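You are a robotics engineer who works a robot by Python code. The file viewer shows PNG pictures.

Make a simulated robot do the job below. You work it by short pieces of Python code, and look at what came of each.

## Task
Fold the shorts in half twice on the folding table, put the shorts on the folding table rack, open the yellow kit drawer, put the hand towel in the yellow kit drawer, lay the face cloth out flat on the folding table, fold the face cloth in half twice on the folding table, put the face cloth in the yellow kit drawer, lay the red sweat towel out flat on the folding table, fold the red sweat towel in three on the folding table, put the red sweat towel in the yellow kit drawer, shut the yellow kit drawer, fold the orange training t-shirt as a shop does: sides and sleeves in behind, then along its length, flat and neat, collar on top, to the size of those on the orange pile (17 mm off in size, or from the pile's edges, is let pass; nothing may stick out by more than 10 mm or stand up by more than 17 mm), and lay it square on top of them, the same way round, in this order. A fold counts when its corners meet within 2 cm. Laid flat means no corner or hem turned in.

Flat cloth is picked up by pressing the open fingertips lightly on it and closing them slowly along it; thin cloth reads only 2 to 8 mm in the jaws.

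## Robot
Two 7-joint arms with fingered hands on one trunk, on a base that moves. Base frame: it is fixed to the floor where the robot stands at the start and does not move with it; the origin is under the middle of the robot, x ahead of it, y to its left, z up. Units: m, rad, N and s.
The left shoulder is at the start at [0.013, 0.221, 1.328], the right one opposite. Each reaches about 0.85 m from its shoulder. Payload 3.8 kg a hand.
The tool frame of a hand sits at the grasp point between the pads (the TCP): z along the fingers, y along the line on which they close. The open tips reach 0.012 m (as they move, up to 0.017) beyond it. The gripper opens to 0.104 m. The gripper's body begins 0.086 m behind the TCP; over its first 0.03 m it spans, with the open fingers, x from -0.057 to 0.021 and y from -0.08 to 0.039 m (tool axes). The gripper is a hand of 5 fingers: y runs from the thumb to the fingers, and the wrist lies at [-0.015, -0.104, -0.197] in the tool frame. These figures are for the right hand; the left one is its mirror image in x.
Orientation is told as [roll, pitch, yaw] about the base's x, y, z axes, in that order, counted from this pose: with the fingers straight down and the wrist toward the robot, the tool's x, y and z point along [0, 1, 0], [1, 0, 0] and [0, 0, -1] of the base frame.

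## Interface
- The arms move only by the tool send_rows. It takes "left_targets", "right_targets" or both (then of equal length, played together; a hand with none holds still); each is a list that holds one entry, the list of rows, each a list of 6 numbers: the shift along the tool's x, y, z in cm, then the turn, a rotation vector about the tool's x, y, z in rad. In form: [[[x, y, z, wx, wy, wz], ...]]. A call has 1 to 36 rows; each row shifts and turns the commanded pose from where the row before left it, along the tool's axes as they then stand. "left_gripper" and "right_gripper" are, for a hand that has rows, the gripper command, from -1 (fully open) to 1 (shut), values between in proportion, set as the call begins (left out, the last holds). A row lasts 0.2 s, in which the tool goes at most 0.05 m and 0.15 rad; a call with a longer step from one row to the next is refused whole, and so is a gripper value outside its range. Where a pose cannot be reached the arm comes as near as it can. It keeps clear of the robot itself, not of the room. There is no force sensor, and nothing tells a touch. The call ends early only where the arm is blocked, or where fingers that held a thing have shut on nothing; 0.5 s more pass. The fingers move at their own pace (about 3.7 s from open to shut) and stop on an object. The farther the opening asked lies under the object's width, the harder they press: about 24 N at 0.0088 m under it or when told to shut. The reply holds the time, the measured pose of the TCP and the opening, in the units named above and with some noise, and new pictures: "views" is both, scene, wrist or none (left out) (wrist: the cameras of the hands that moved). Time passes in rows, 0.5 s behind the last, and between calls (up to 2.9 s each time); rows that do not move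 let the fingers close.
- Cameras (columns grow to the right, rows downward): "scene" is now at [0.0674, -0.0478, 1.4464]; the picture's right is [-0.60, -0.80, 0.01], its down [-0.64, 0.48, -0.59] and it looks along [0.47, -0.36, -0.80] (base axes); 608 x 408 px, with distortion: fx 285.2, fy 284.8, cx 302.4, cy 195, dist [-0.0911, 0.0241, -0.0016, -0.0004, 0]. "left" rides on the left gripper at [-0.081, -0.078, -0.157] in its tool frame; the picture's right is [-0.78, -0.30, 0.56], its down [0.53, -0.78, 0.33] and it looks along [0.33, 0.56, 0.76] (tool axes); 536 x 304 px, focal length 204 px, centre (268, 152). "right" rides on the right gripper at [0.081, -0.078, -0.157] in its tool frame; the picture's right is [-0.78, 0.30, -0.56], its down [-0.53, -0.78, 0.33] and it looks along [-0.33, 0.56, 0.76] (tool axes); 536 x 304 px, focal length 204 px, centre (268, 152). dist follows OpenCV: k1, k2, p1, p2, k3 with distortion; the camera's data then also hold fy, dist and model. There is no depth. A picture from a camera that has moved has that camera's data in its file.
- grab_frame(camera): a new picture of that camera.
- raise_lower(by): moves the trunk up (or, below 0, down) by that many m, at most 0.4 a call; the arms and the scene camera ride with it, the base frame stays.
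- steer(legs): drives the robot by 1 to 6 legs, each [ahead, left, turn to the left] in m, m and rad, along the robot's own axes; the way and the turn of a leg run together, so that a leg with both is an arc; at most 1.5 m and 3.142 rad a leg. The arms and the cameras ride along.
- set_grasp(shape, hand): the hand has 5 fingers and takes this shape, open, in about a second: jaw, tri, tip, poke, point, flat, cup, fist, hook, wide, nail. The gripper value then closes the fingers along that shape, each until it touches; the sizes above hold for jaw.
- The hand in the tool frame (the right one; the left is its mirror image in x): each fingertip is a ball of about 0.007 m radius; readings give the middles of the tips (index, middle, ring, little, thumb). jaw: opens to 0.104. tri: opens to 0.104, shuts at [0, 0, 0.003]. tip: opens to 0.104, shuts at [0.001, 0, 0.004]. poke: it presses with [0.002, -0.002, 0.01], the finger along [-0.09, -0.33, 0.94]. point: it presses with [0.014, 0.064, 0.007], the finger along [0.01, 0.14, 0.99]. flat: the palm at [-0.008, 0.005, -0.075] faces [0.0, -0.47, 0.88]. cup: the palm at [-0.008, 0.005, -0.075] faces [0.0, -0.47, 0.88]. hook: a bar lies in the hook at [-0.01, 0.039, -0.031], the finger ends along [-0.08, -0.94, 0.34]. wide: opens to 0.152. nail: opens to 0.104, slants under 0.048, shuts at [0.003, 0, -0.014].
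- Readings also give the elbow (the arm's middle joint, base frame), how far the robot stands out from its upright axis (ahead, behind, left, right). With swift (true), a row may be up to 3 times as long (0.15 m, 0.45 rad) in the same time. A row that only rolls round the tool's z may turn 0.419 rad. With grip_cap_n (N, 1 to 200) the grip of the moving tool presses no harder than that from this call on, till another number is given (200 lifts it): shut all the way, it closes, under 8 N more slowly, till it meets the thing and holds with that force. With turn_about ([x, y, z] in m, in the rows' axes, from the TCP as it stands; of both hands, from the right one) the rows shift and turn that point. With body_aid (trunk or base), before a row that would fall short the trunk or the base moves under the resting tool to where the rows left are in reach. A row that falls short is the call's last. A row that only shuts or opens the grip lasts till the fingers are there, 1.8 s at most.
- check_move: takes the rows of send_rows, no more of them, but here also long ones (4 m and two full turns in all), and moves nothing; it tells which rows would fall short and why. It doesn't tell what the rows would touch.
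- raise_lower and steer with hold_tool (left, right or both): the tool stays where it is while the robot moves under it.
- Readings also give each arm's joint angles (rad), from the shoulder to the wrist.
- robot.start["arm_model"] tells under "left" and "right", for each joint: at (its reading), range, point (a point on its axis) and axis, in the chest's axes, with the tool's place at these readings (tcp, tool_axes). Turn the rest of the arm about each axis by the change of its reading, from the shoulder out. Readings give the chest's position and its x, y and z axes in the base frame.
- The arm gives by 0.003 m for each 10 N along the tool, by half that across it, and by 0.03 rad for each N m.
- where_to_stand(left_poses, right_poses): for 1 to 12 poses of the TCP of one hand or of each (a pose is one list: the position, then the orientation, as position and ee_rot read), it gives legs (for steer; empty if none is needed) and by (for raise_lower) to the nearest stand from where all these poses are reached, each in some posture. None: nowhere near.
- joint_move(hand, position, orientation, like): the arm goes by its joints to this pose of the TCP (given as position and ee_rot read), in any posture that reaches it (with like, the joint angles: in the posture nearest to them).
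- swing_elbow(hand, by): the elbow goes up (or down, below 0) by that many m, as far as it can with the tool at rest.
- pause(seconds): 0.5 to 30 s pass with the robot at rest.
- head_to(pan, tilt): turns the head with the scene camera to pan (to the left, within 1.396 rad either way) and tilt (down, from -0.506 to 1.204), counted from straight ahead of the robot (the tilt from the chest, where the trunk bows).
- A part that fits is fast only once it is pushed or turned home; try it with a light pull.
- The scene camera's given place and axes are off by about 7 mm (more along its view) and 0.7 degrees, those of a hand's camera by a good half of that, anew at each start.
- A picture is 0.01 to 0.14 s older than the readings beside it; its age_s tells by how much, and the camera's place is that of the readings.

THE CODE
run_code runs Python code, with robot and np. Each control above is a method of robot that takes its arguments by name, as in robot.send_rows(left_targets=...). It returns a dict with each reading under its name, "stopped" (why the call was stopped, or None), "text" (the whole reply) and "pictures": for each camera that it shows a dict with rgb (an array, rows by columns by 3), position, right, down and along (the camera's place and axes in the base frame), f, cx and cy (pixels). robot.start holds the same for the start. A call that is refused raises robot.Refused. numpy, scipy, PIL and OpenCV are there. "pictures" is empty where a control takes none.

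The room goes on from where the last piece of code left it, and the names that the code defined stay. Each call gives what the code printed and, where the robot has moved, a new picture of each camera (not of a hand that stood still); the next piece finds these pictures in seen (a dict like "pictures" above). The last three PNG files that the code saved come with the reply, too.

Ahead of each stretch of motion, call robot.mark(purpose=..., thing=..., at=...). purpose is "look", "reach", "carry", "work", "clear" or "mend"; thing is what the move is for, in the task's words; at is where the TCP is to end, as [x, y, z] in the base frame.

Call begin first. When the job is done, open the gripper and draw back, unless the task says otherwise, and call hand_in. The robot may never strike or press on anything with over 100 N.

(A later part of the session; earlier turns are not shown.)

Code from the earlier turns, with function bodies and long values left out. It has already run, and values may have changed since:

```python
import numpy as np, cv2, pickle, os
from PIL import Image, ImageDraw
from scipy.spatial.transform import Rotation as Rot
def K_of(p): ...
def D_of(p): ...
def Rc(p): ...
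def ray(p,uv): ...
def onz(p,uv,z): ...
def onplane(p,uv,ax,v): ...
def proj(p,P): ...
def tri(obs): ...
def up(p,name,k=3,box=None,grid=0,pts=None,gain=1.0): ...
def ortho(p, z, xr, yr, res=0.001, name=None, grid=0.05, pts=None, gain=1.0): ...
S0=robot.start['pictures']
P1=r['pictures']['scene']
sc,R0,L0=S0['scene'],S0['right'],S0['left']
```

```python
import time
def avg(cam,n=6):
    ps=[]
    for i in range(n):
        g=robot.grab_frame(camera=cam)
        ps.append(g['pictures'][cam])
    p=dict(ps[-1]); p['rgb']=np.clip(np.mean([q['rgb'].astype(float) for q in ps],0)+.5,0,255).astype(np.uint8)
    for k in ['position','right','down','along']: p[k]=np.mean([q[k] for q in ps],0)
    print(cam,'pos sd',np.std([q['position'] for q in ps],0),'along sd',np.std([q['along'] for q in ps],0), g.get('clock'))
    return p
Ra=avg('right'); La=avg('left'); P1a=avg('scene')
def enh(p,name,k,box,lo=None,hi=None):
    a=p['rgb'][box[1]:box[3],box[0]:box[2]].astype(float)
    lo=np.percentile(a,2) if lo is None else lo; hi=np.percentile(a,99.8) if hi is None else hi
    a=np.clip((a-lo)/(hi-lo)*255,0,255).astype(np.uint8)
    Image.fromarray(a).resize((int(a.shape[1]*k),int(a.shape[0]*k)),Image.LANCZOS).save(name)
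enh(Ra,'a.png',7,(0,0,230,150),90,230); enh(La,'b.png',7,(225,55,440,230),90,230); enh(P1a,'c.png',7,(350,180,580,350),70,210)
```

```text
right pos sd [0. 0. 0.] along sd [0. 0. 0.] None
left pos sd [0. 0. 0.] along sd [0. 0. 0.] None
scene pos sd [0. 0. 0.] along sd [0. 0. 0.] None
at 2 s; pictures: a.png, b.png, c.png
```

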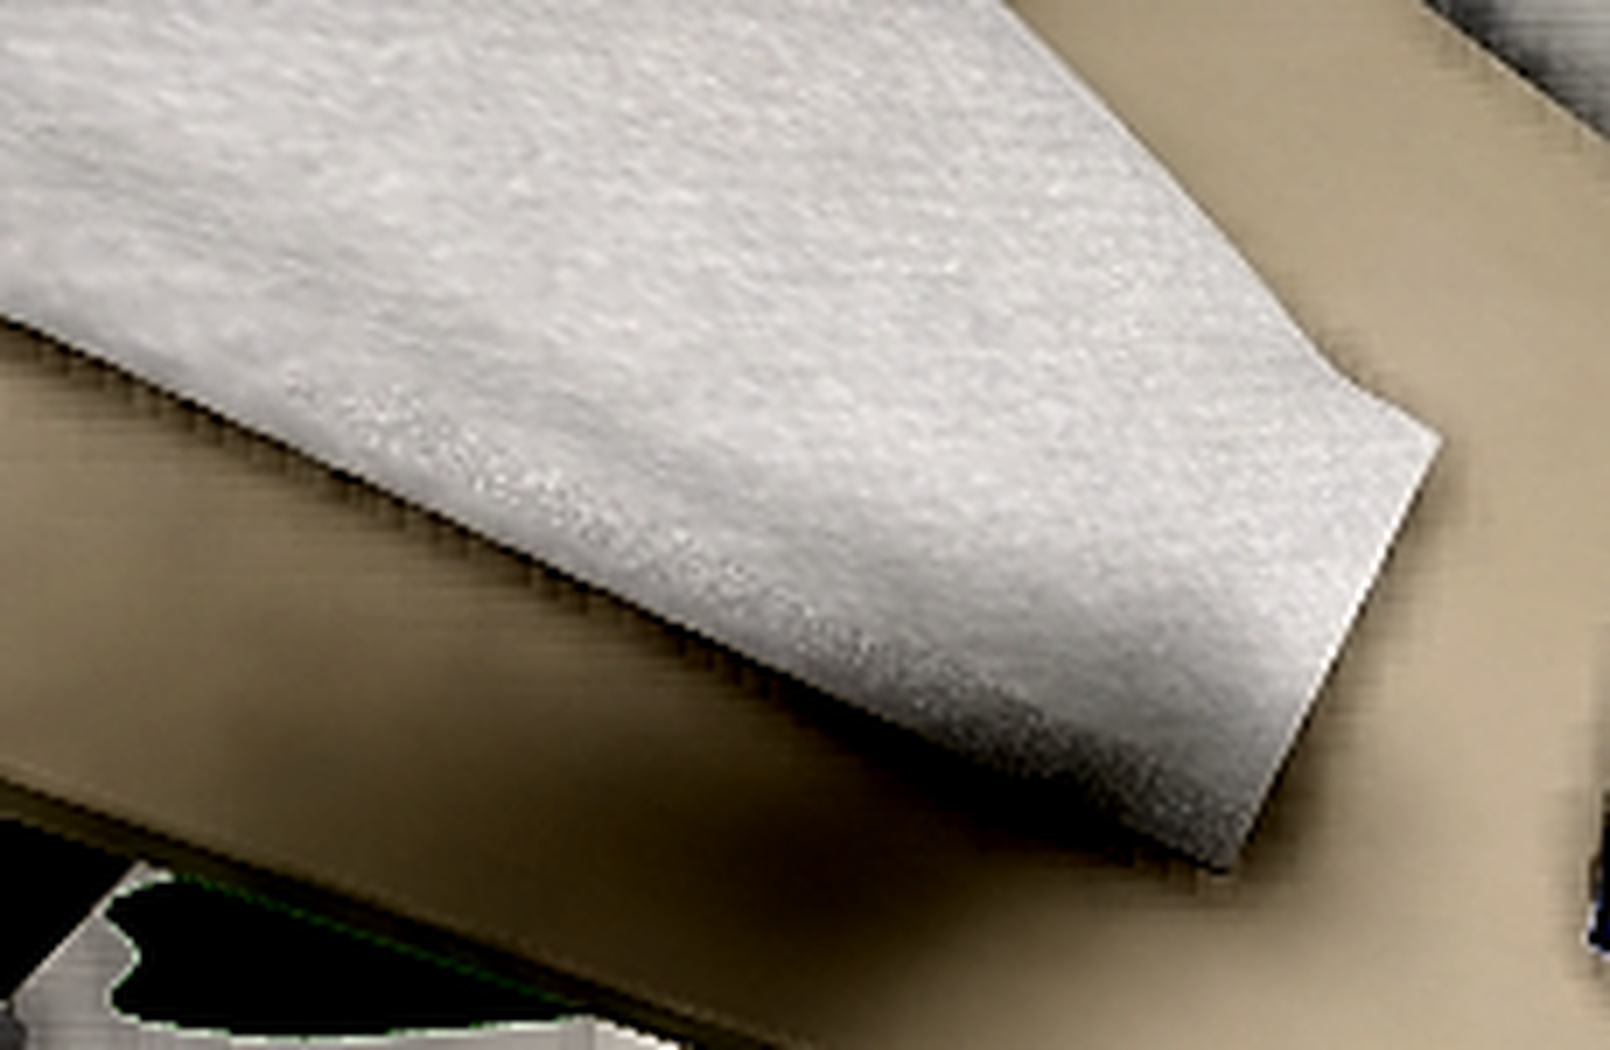

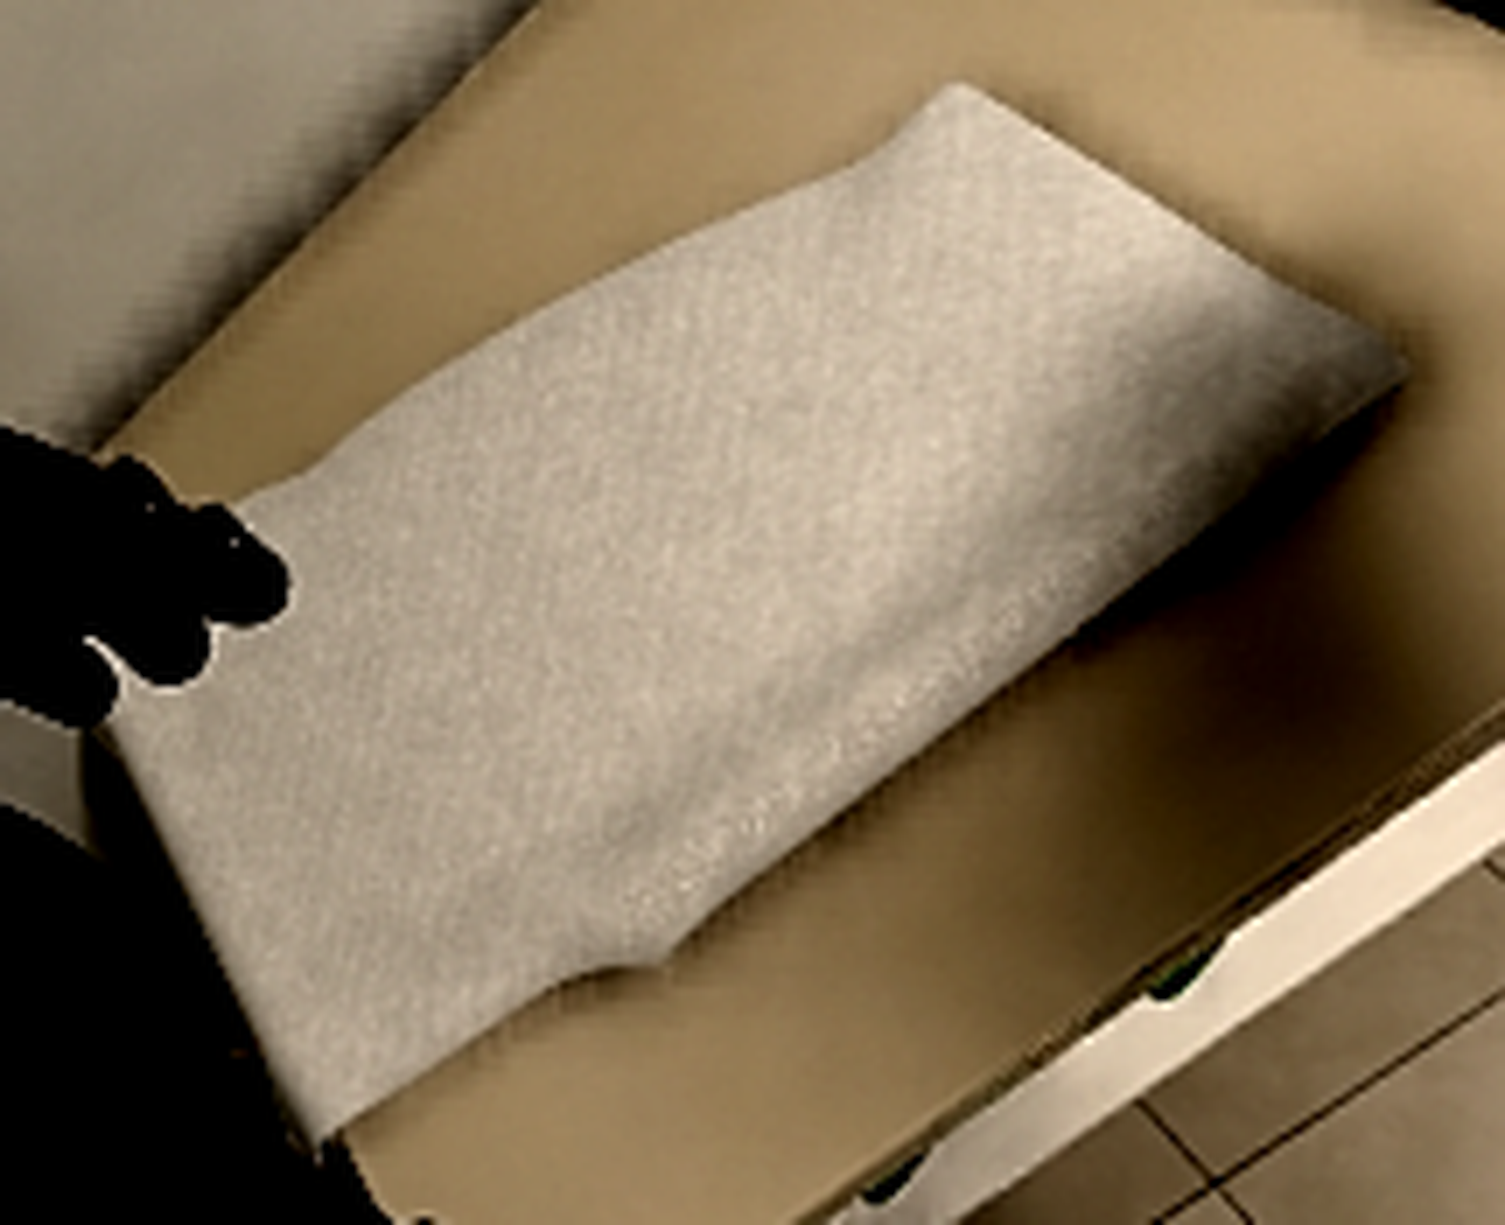

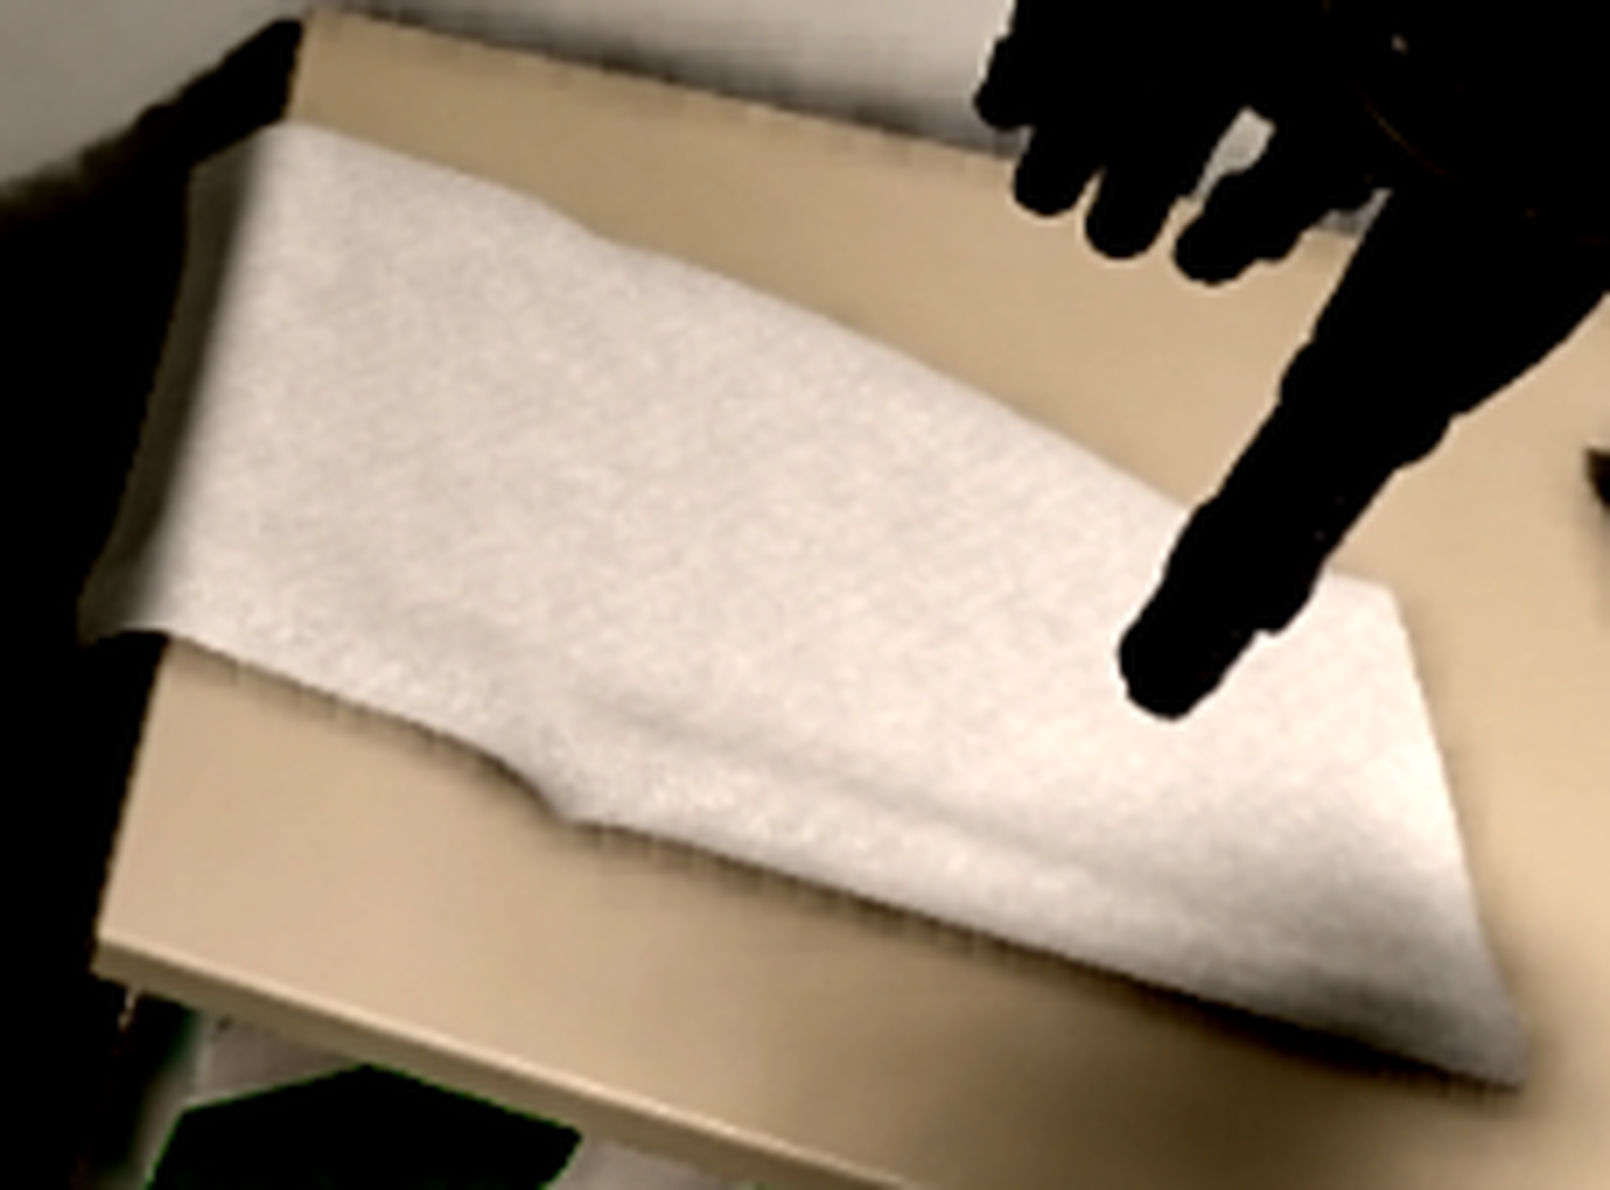

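```python
up(P1a,'a.png',5,box=(300,120,608,408),grid=10,gain=1.2)
up(sc,'b.png',6,box=(60,0,320,200),grid=10,gain=1.5)
up(sc,'c.png',6,box=(140,170,420,380),grid=10,gain=1.5)
```

```text
at 2 s; pictures: a.png, b.png, c.png
```

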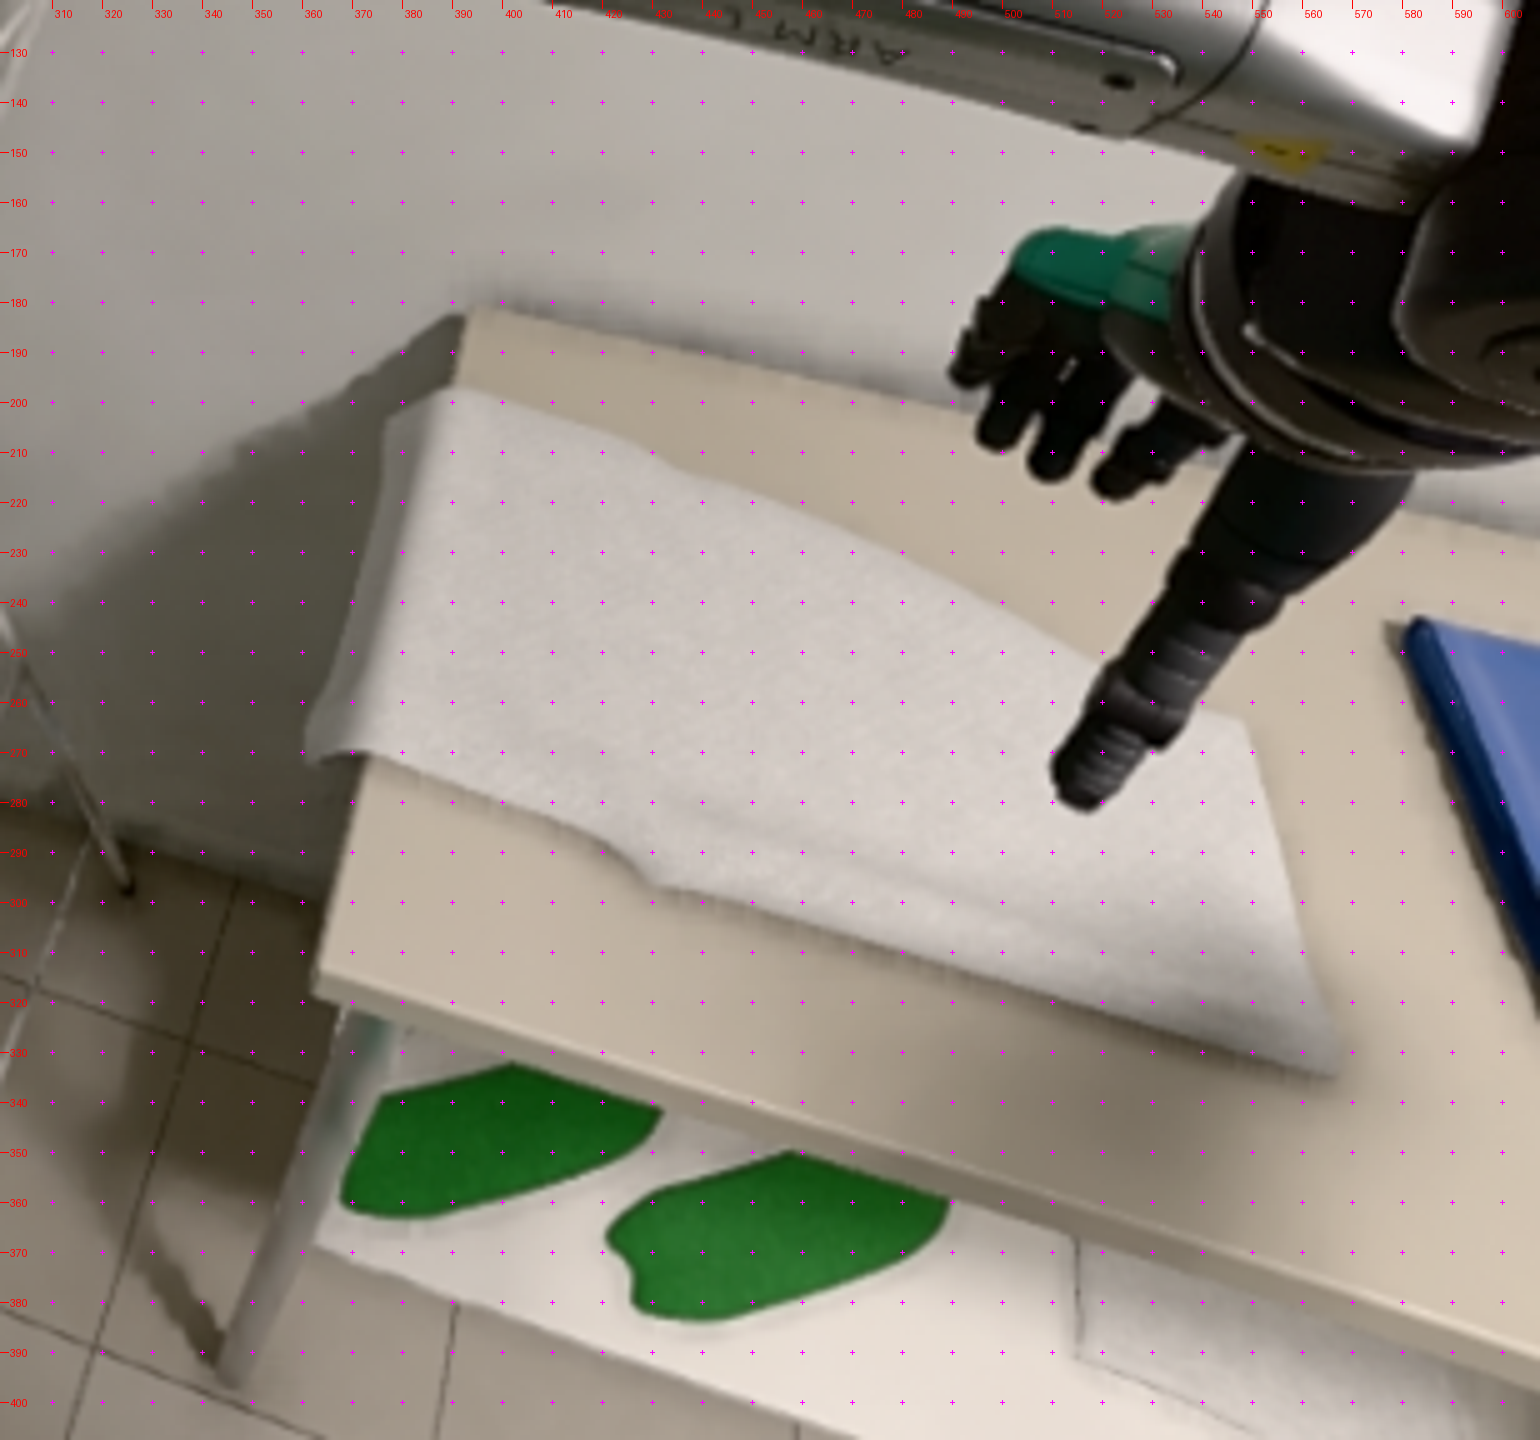

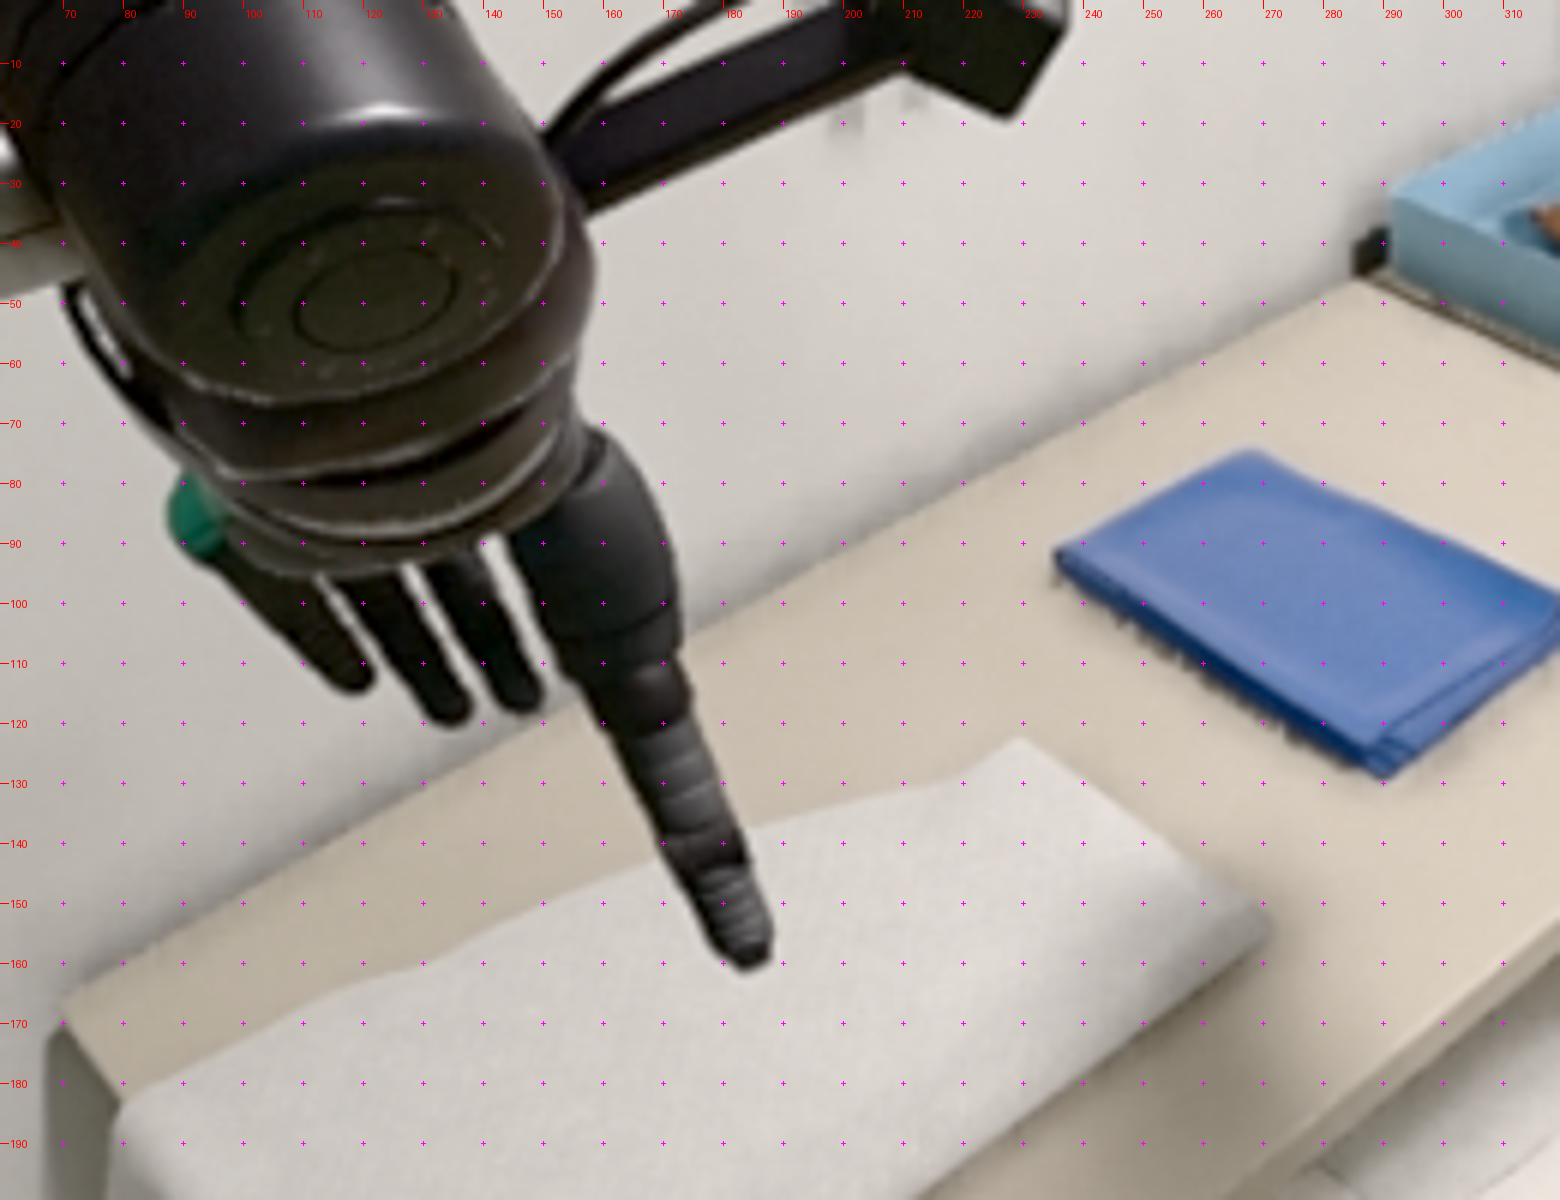

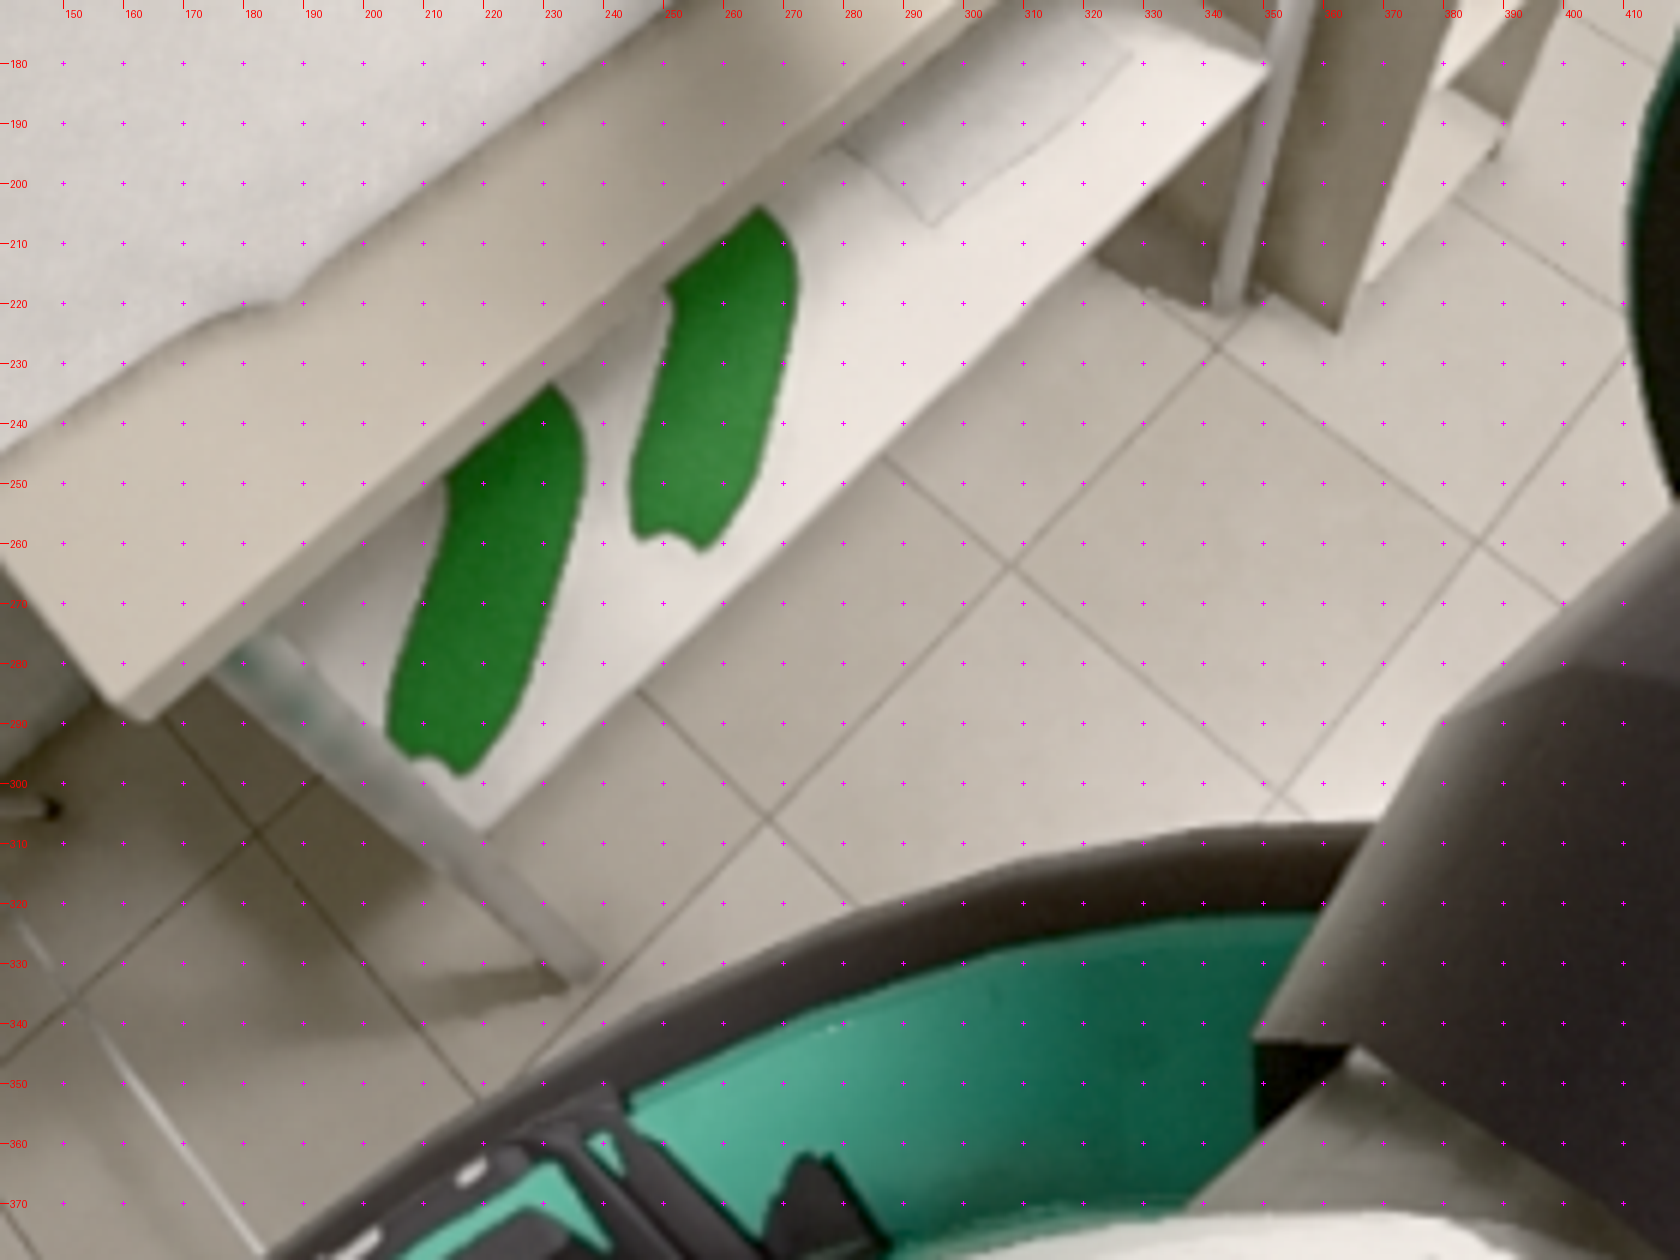

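```python
lib2 = r'''
from scipy.optimize import least_squares
R0m=np.array([[0,1,0],[1,0,0],[0,0,-1.]]).T
def R_of(rpy): return Rot.from_euler('xyz',rpy).as_matrix()@R0m
def rpy_of(R): return Rot.from_matrix(R@R0m.T).as_euler('xyz')
def Rz(a): return Rot.from_euler('z',a).as_matrix()
def corr(p,c):
    # c: rotvec (cam frame), translation (cam frame)
    q=dict(p); R=Rc(p); U,_,Vt=np.linalg.svd(R); R=U@Vt
    q['position']=np.array(p['position'])+R.T@c[3:6]
    R2=Rot.from_rotvec(c[:3]).as_matrix().T@R
    q['right'],q['down'],q['along']=R2
    return q
def tips_of(r,h):
    return np.array(r[h+'_position'])+np.array(r[h+'_fingertips'])@R_of(r[h+'_ee_rot']).T
'''
open('/workdir/lib.py','a').write(lib2); exec(lib2)
st=robot.start
print(R_of(st['right_ee_rot'])@np.array([0.081,-0.078,-0.157])+st['right_position'],R0['position'])
views={'s0':('scene',sc),'s1':('scene',P1a),'R0':('right',R0),'L0':('left',L0)}
TL=tips_of(st,'left'); TR=tips_of(st,'right')
# name: (kind, obs)
pts={
 'tFL':('table',{'s0':(157.8,286.3),'s1':(363,313.5)}),
 'tBL':('table',{'s0':(69,166.5),'s1':(393.7,181.5)}),
 'tBR':('table',{'s0':(285.3,46)}),
 'tFR':('table',{'s0':(388,95.5)}),
 'wfar':('cloth',{'s0':(229.3,122.2),'s1':(548.3,263.7),'R0':(205.4,62),'L0':(361.5,66)}),
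 'wnear':('free',{'s0':(271.2,154.5),'s1':(567,334.5),'R0':(174.9,124.2),'L0':(426,107)}),
 'crotch':('free',{'s0':(186.5,219.5),'s1':(430,296.3),'L0':(319,192.3)}),
 'wband':('cloth',{'s0':(218,129.5),'R0':(189,51),'L0':(348,77.8)}),
 'bNL':('free',{'s0':(290,129.3),'R0':(227,134),'L0':(459,61)}),
 'fc':('free',{'s0':(294.5,207.2),'s1':(515,390.7)}),
 'sockn':('free',{'s0':(251,258),'s1':(425.5,372),'R0':(97.5,161)}),
 'fA':('floor',{'s0':(342.3,227.3),'R0':(209,229.3)}),
 'fB':('floor',{'s0':(308,264),'R0':(152,215)}),
 'fC':('floor',{'s0':(267.5,305.8),'R0':(83,197.3)}),
 'fD':('floor',{'s0':(182.3,308.2),'s1':(337.3,327.8)}),
 'fE':('floor',{'s0':(386,260)}),
 'fF':('floor',{'s0':(353,302.3)}),
 'fG':('floor',{'s1':(318.3,389.3)}),
 'foot':('free',{'s0':(148.3,304.2),'s1':(325.2,297.4)}),
}
for k,(kind,o) in pts.items():
    if kind=='floor': print(k,[onz(views[v][1],uv,0)[:2] for v,uv in o.items()])
for uv in [(1352/3,568/3),(1533/3,449/3)]: print('L',onz(L0,uv,0))
for uv in [(371/3,846/3),(570/3,866/3),(724/3,880/3)]: print('R',onz(R0,uv,0))
print('tipsL',proj(sc,TL),proj(P1a,TL),'tipsR',proj(sc,TR),sep='\n')
print(proj(R0,TR),proj(L0,TL))
```

```text
[ 0.3331 -0.3522  1.2694] [ 0.3332 -0.3522  1.269 ]
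fA [array([ 0.5866, -0.7445]), array([ 0.5346, -0.7273])]
fB [array([ 0.5274, -0.4451]), array([ 0.4818, -0.4125])]
fC [array([ 0.4722, -0.1486]), array([ 0.4331, -0.1128])]
fD [array([0.7123, 0.2023]), array([0.7249, 0.2373])]
fE [array([ 0.2864, -0.7983])]
fF [array([ 0.2286, -0.4987])]
fG [array([0.4239, 0.1814])]
L [ 0.4929 -0.4336  0.    ]
L [ 0.5414 -0.7292  0.    ]
R [ 0.1852 -0.4659  0.    ]
R [ 0.2398 -0.7683  0.    ]
R [ 0.2962 -1.067   0.    ]
tipsL
[[160.3394 112.2958]
 [149.3199 117.2351]
 [138.1234 119.2631]
 [122.2001 114.2082]
 [186.0064 157.9553]]
[[528.3262 223.6931]
 [514.7108 219.4449]
 [504.5658 213.6817]
 [498.6939 201.6706]
 [522.7164 283.5268]]
tipsR
[[329.9532  82.2015]
 [335.5319  80.3634]
 [341.8464  76.0232]
 [348.9487  66.1639]
 [371.7683 107.9437]]
[[277.0037 140.13  ]
 [287.3017 148.4553]
 [301.3891 155.6072]
 [323.27   159.3609]
 [242.1921 256.9487]] [[258.3522 141.0188]
 [246.8632 149.2453]
 [234.3889 155.3764]
 [212.495  159.7969]
 [292.6638 257.8865]]
at 2 s; pictures: none, as the robot has not moved
```

```python
tipobs=[('s0',TL[1],(146.5,115)),('s0',TL[2],(134.5,117)),('s0',TL[3],(118.5,111.5)),('s0',TL[4],(183.3,156.5)),
        ('s0',TR[4],(367.5,100.3)),('s0',TR[0],(325,74)),
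        ('s1',TL[0],(522.5,215)),('s1',TL[1],(509.7,211.5)),('s1',TL[2],(499,205.7)),('s1',TL[3],(493,193.5)),('s1',TL[4],(516,276.5))]
pts['fA'][1]['L0']=(511,149.7); pts['fB'][1]['L0']=(450.7,189.3)
pts['fE'][1]['R0']=(190,288.7); pts['fF'][1]['R0']=(123.7,282)
grid={'fA':(0,-2),'fB':(0,-1),'fC':(0,0),'fD':(1,1),'fE':(-1,-2),'fF':(-1,-1),'fG':(0,1)}
def fit(verbose=True):
    names=[k for k in pts if pts[k][0]!='floor']
    x0=[0]*18+[0.89, 0.45,-0.13,0.19,0.3]+[0]*6
    for k in names:
        kind,o=pts[k]
        if kind=='free': x0+=list(tri([(views[v][1],uv) for v,uv in o.items()])[0]) if k not in('fc','foot','sockn') else list(onz(sc,o['s0'],{'fc':.47,'foot':0.01,'sockn':.47}[k]))
        else: v,uv=list(o.items())[0]; x0+=list(onz(views[v][1],uv,0.89))
    def unpack(x):
        C={'scene':x[0:6],'right':x[6:12],'left':x[12:18]}
        P={k:x[29+3*i:32+3*i] for i,k in enumerate(names)}
        for k,g in grid.items(): P[k]=np.r_[x[19:21],0]+Rz(x[21])@np.array([g[0],g[1],0])*x[22]
        return C,P
    def res(x,show=False):
        C,P=unpack(x); V={v:corr(p,C[c]) for v,(c,p) in views.items()}
        dR,dL=x[23:26],x[26:29]
        V['R0']['position']=V['R0']['position']+dR; V['L0']['position']=V['L0']['position']+dL
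        r=[]
        for k,(kind,o) in pts.items():
            for v,uv in o.items():
                e=proj(V[v],P[k])-uv; r+=list(e/0.6)
                if show: print(k,v,np.round(e,1),end='; ')
            if kind=='table': r.append((P[k][2]-x[18])/0.0005)
            if kind=='cloth': r.append((P[k][2]-x[18]-0.005)/0.003)
        for i,(v,T,uv) in enumerate(tipobs):
            e=proj(V[v],T+(dR if i in(4,5) else dL))-uv; r+=list(e/1.2)
            if show: print('tip',v,np.round(e,1),end='; ')
        a,b,c,d=P['tFL'],P['tBL'],P['tBR'],P['tFR']
        r+=list((a+c-b-d)[:2]/0.002); r.append(np.dot(b-a,d-a)/0.002)
        r+=list(x[0:3]/0.015)+list(x[3:6]/0.007)+list(x[6:9]/0.007)+list(x[9:12]/0.004)+list(x[12:15]/0.007)+list(x[15:18]/0.004)+list(x[23:29]/0.003)
        return np.array(r)
    s=least_squares(res,np.array(x0,float),loss='soft_l1',f_scale=2)
    res(s.x,True); C,P=unpack(s.x)
    cov=np.linalg.inv(s.jac.T@s.jac)
    print('\ncost',s.cost,C,'zt',s.x[18],'+-',cov[18,18]**.5,'grid',s.x[19:23],'d',s.x[23:29])
    for k in P: print(k,P[k])
    return C,P,s.x[18]
CAL,PT,ZT=fit()
```

```text
tFL s0 [0.1 0.1]; tFL s1 [ 0.1 -0.1]; tBL s0 [-0.1  0.5]; tBL s1 [ 0.5 -0.6]; tBR s0 [0.1 0.4]; tFR s0 [ 0.  -0.1]; wfar s0 [ 0.1 -0. ]; wfar s1 [-0.3 -0.3]; wfar R0 [0.1 0. ]; wfar L0 [0.3 0.1]; wnear s0 [ 0.7 -0.8]; wnear s1 [-0.4 -0. ]; wnear R0 [-0.1  0.1]; wnear L0 [-0.1  0. ]; crotch s0 [ 0.2 -0. ]; crotch s1 [-0.   0.1]; crotch L0 [-0.3 -0. ]; wband s0 [-0.1 -0.5]; wband R0 [-0.2  0.2]; wband L0 [-0.   0.1]; bNL s0 [-0. -0.]; bNL R0 [ 0.1 -0. ]; bNL L0 [0.  0.1]; fc s0 [0.  0.1]; fc s1 [ 0. -0.]; sockn s0 [-0.1  0.2]; sockn s1 [0.1 0.4]; sockn R0 [ 0.1 -0.5]; fA s0 [0.4 0.1]; fA R0 [-2.2 -1.1]; fA L0 [ 0.  -0.5]; fB s0 [-0.  -0.1]; fB R0 [ 0.7 -0. ]; fB L0 [-0.1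  0.1]; fC s0 [-0.2  0.4]; fC R0 [0.7 0.8]; fD s0 [-0.4  0.3]; fD s1 [0. 0.]; fE s0 [0.3 0.1]; fE R0 [-0.8  0.3]; fF s0 [-0.  -0.2]; fF R0 [0.3 0.1]; fG s1 [ 0.  -0.3]; foot s0 [0.  0.1]; foot s1 [ 0.1 -0.1]; tip s0 [-1.  -0.5]; tip s0 [-0.2 -0.3]; tip s0 [-0.3  0.5]; tip s0 [-0.3 -1.4]; tip s0 [-0.2  0. ]; tip s0 [0.5 1. ]; tip s1 [0.  1.2]; tip s1 [-0.6  0.6]; tip s1 [0.1 0.8]; tip s1 [0.2 1.1]; tip s1 [ 0.1 -1.1]; 
cost 24.13976275197583 {'scene': array([-0.021 ,  0.0051,  0.0126,  0.0028,  0.0001, -0.0026]), 'right': array([ 0.0008,  0.0092,  0.0018, -0.0012,  0.0018,  0.0081]), 'left': array([ 0.0009, -0.0033, -0.0024, -0.0012,  0.003 ,  0.0026])} zt 0.8651582908449045 +- 0.005181308916743405 grid [ 0.4444 -0.1308  0.1697  0.3008] d [ 0.0027 -0.0015 -0.0005 -0.0018  0.0003 -0.0012]
tFL [0.3884 0.0797 0.8652]
tBL [0.8717 0.1624 0.8651]
tBR [ 1.0223 -0.7078  0.8652]
tFR [ 0.5385 -0.7903  0.8651]
wfar [ 0.738  -0.2921  0.871 ]
wnear [ 0.5512 -0.322   0.8672]
crotch [ 0.5042 -0.0405  0.8614]
wband [ 0.7344 -0.2502  0.8694]
bNL [ 0.6004 -0.421   0.8679]
fc [ 0.6199 -0.4412  0.3939]
sockn [ 0.5291 -0.1602  0.405 ]
foot [ 0.831   0.3579 -0.0385]
fA [ 0.546  -0.7237  0.    ]
fB [ 0.4952 -0.4273  0.    ]
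fC [ 0.4444 -0.1308  0.    ]
fD [0.6901 0.2164 0.    ]
fE [ 0.2495 -0.7745  0.    ]
fF [ 0.1987 -0.4781  0.    ]
fG [0.3936 0.1656 0.    ]
at 2 s; pictures: none, as the robot has not moved
```

```python
lib3 = r'''
# table frame: origin at front-left corner (floor level), u = depth, v = to the left
def T2B(P): return np.array(P,float)@Rz(TH).T+np.r_[TO,0]
def B2T(P): return (np.array(P,float)-np.r_[TO,0])@Rz(TH)
def camT(p,cam):
    q=corr(p,CAL[cam]); q['position']=B2T(q['position'])
    for k in ('right','down','along'): q[k]=Rz(TH).T@q[k]
    return q
AM=robot.start['arm_model']
_AX={h:np.array(AM[h]['axis'])/np.linalg.norm(AM[h]['axis'],axis=1,keepdims=True) for h in AM}
_PT={h:np.array(AM[h]['point']) for h in AM}
def _rod(a,t):
    K=np.array([[0,-a[2],a[1]],[a[2],0,-a[0]],[-a[1],a[0],0]]); return np.eye(3)+np.sin(t)*K+(1-np.cos(t))*K@K
def fk(h,q,full=False):
    m=AM[h]; R=np.eye(3); t=np.zeros(3); ax=[]; pt=[]
    for i in range(7):
        a=_AX[h][i]; p=_PT[h][i]
        ax.append(R@a); pt.append(R@p+t)
        Ri=_rod(a,q[i]-m['at'][i]); t=R@(p-Ri@p)+t; R=R@Ri
    P=R@np.array(m['tcp'])+t; Rt=R@np.array(m['tool_axes']).T
    return (P,Rt,np.array(ax),np.array(pt)) if full else (P,Rt)
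def ik(h,P,R,q0,it=60,marg=0.03):
    q=np.array(q0,float); rg=np.array(AM[h]['range']); lo=rg[:,0]+marg; hi=rg[:,1]-marg
    for i in range(it):
        p,r,ax,pt=fk(h,q,True)
        e=np.r_[P-p,0.3*Rot.from_matrix(R@r.T).as_rotvec()]
        if np.linalg.norm(e)<2e-4: break
        J=np.r_[np.cross(ax,p-pt).T,0.3*ax.T]
        for _ in range(3):
            dq=J.T@np.linalg.solve(J@J.T+1e-4*np.eye(6),e)
            bad=((q<=lo+1e-9)&(dq<0))|((q>=hi-1e-9)&(dq>0))
            if not bad.any(): break
            J[:,bad]=0
        dq*=min(1,0.3/max(1e-9,np.abs(dq).max())); q=np.clip(q+dq,lo,hi)
    return q,np.linalg.norm(e)
'''
open('/workdir/lib.py','a').write(lib3); exec(lib3)
TH=0.1697; TO=PT['tFL'][:2].copy()
a=camT(sc,'scene'); b=camT(P1a,'scene')
ortho(a,0.40,(-0.1,0.55),(-1.25,0.1),name='a.png',gain=1.3)
ortho(a,0.868,(-0.1,0.55),(-1.25,0.15),name='b.png')
ortho(b,0.868,(-0.1,0.55),(-0.6,0.45),name='c.png')
print('robot in T',B2T([0,0,0]))
for h in AM:
    P,R,ax,pt=fk(h,np.array([0,0,0,0,0,0,0.]),True); print(h,P,R,ax,pt,sep='\n')
```

```text
robot in T [-0.3963 -0.013   0.    ]
left
[ 0.0049  0.2062 -0.8401]
[[ 0.      0.7989 -0.6016]
 [ 1.     -0.0001 -0.0001]
 [-0.0001 -0.6016 -0.7989]]
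[[ 0.     -1.      0.0001]
 [ 1.      0.      0.0003]
 [-0.0002  0.0001  1.    ]
 [-0.0001 -1.      0.0001]
 [-0.0003  0.0001  1.    ]
 [ 0.     -1.      0.0001]
 [-0.0004  0.0001  1.    ]]
[[ 0.0398  0.1522  0.0002]
 [ 0.0398  0.2213  0.0002]
 [ 0.0398  0.2213 -0.0874]
 [ 0.0696  0.2213 -0.2918]
 [ 0.0401  0.2212 -0.3967]
 [ 0.0401  0.2212 -0.6197]
 [ 0.0401  0.2212 -0.6747]]
right
[ 0.0047 -0.2061 -0.8402]
[[-0.0001  0.7988 -0.6017]
 [ 1.     -0.0001 -0.0003]
 [-0.0003 -0.6017 -0.7987]]
[[ 0.     -1.      0.0001]
 [-1.     -0.     -0.0002]
 [ 0.0001 -0.0002 -1.    ]
 [ 0.     -1.      0.0002]
 [ 0.0002 -0.0002 -1.    ]
 [ 0.0001 -1.      0.0003]
 [ 0.0001 -0.0003 -1.    ]]
[[ 0.0398 -0.1519  0.0003]
 [ 0.0398 -0.2209  0.0003]
 [ 0.0398 -0.221  -0.0873]
 [ 0.0694 -0.221  -0.2918]
 [ 0.0399 -0.221  -0.3967]
 [ 0.0399 -0.221  -0.6198]
 [ 0.0399 -0.221  -0.6748]]
at 2 s; pictures: a.png, b.png, c.png
```

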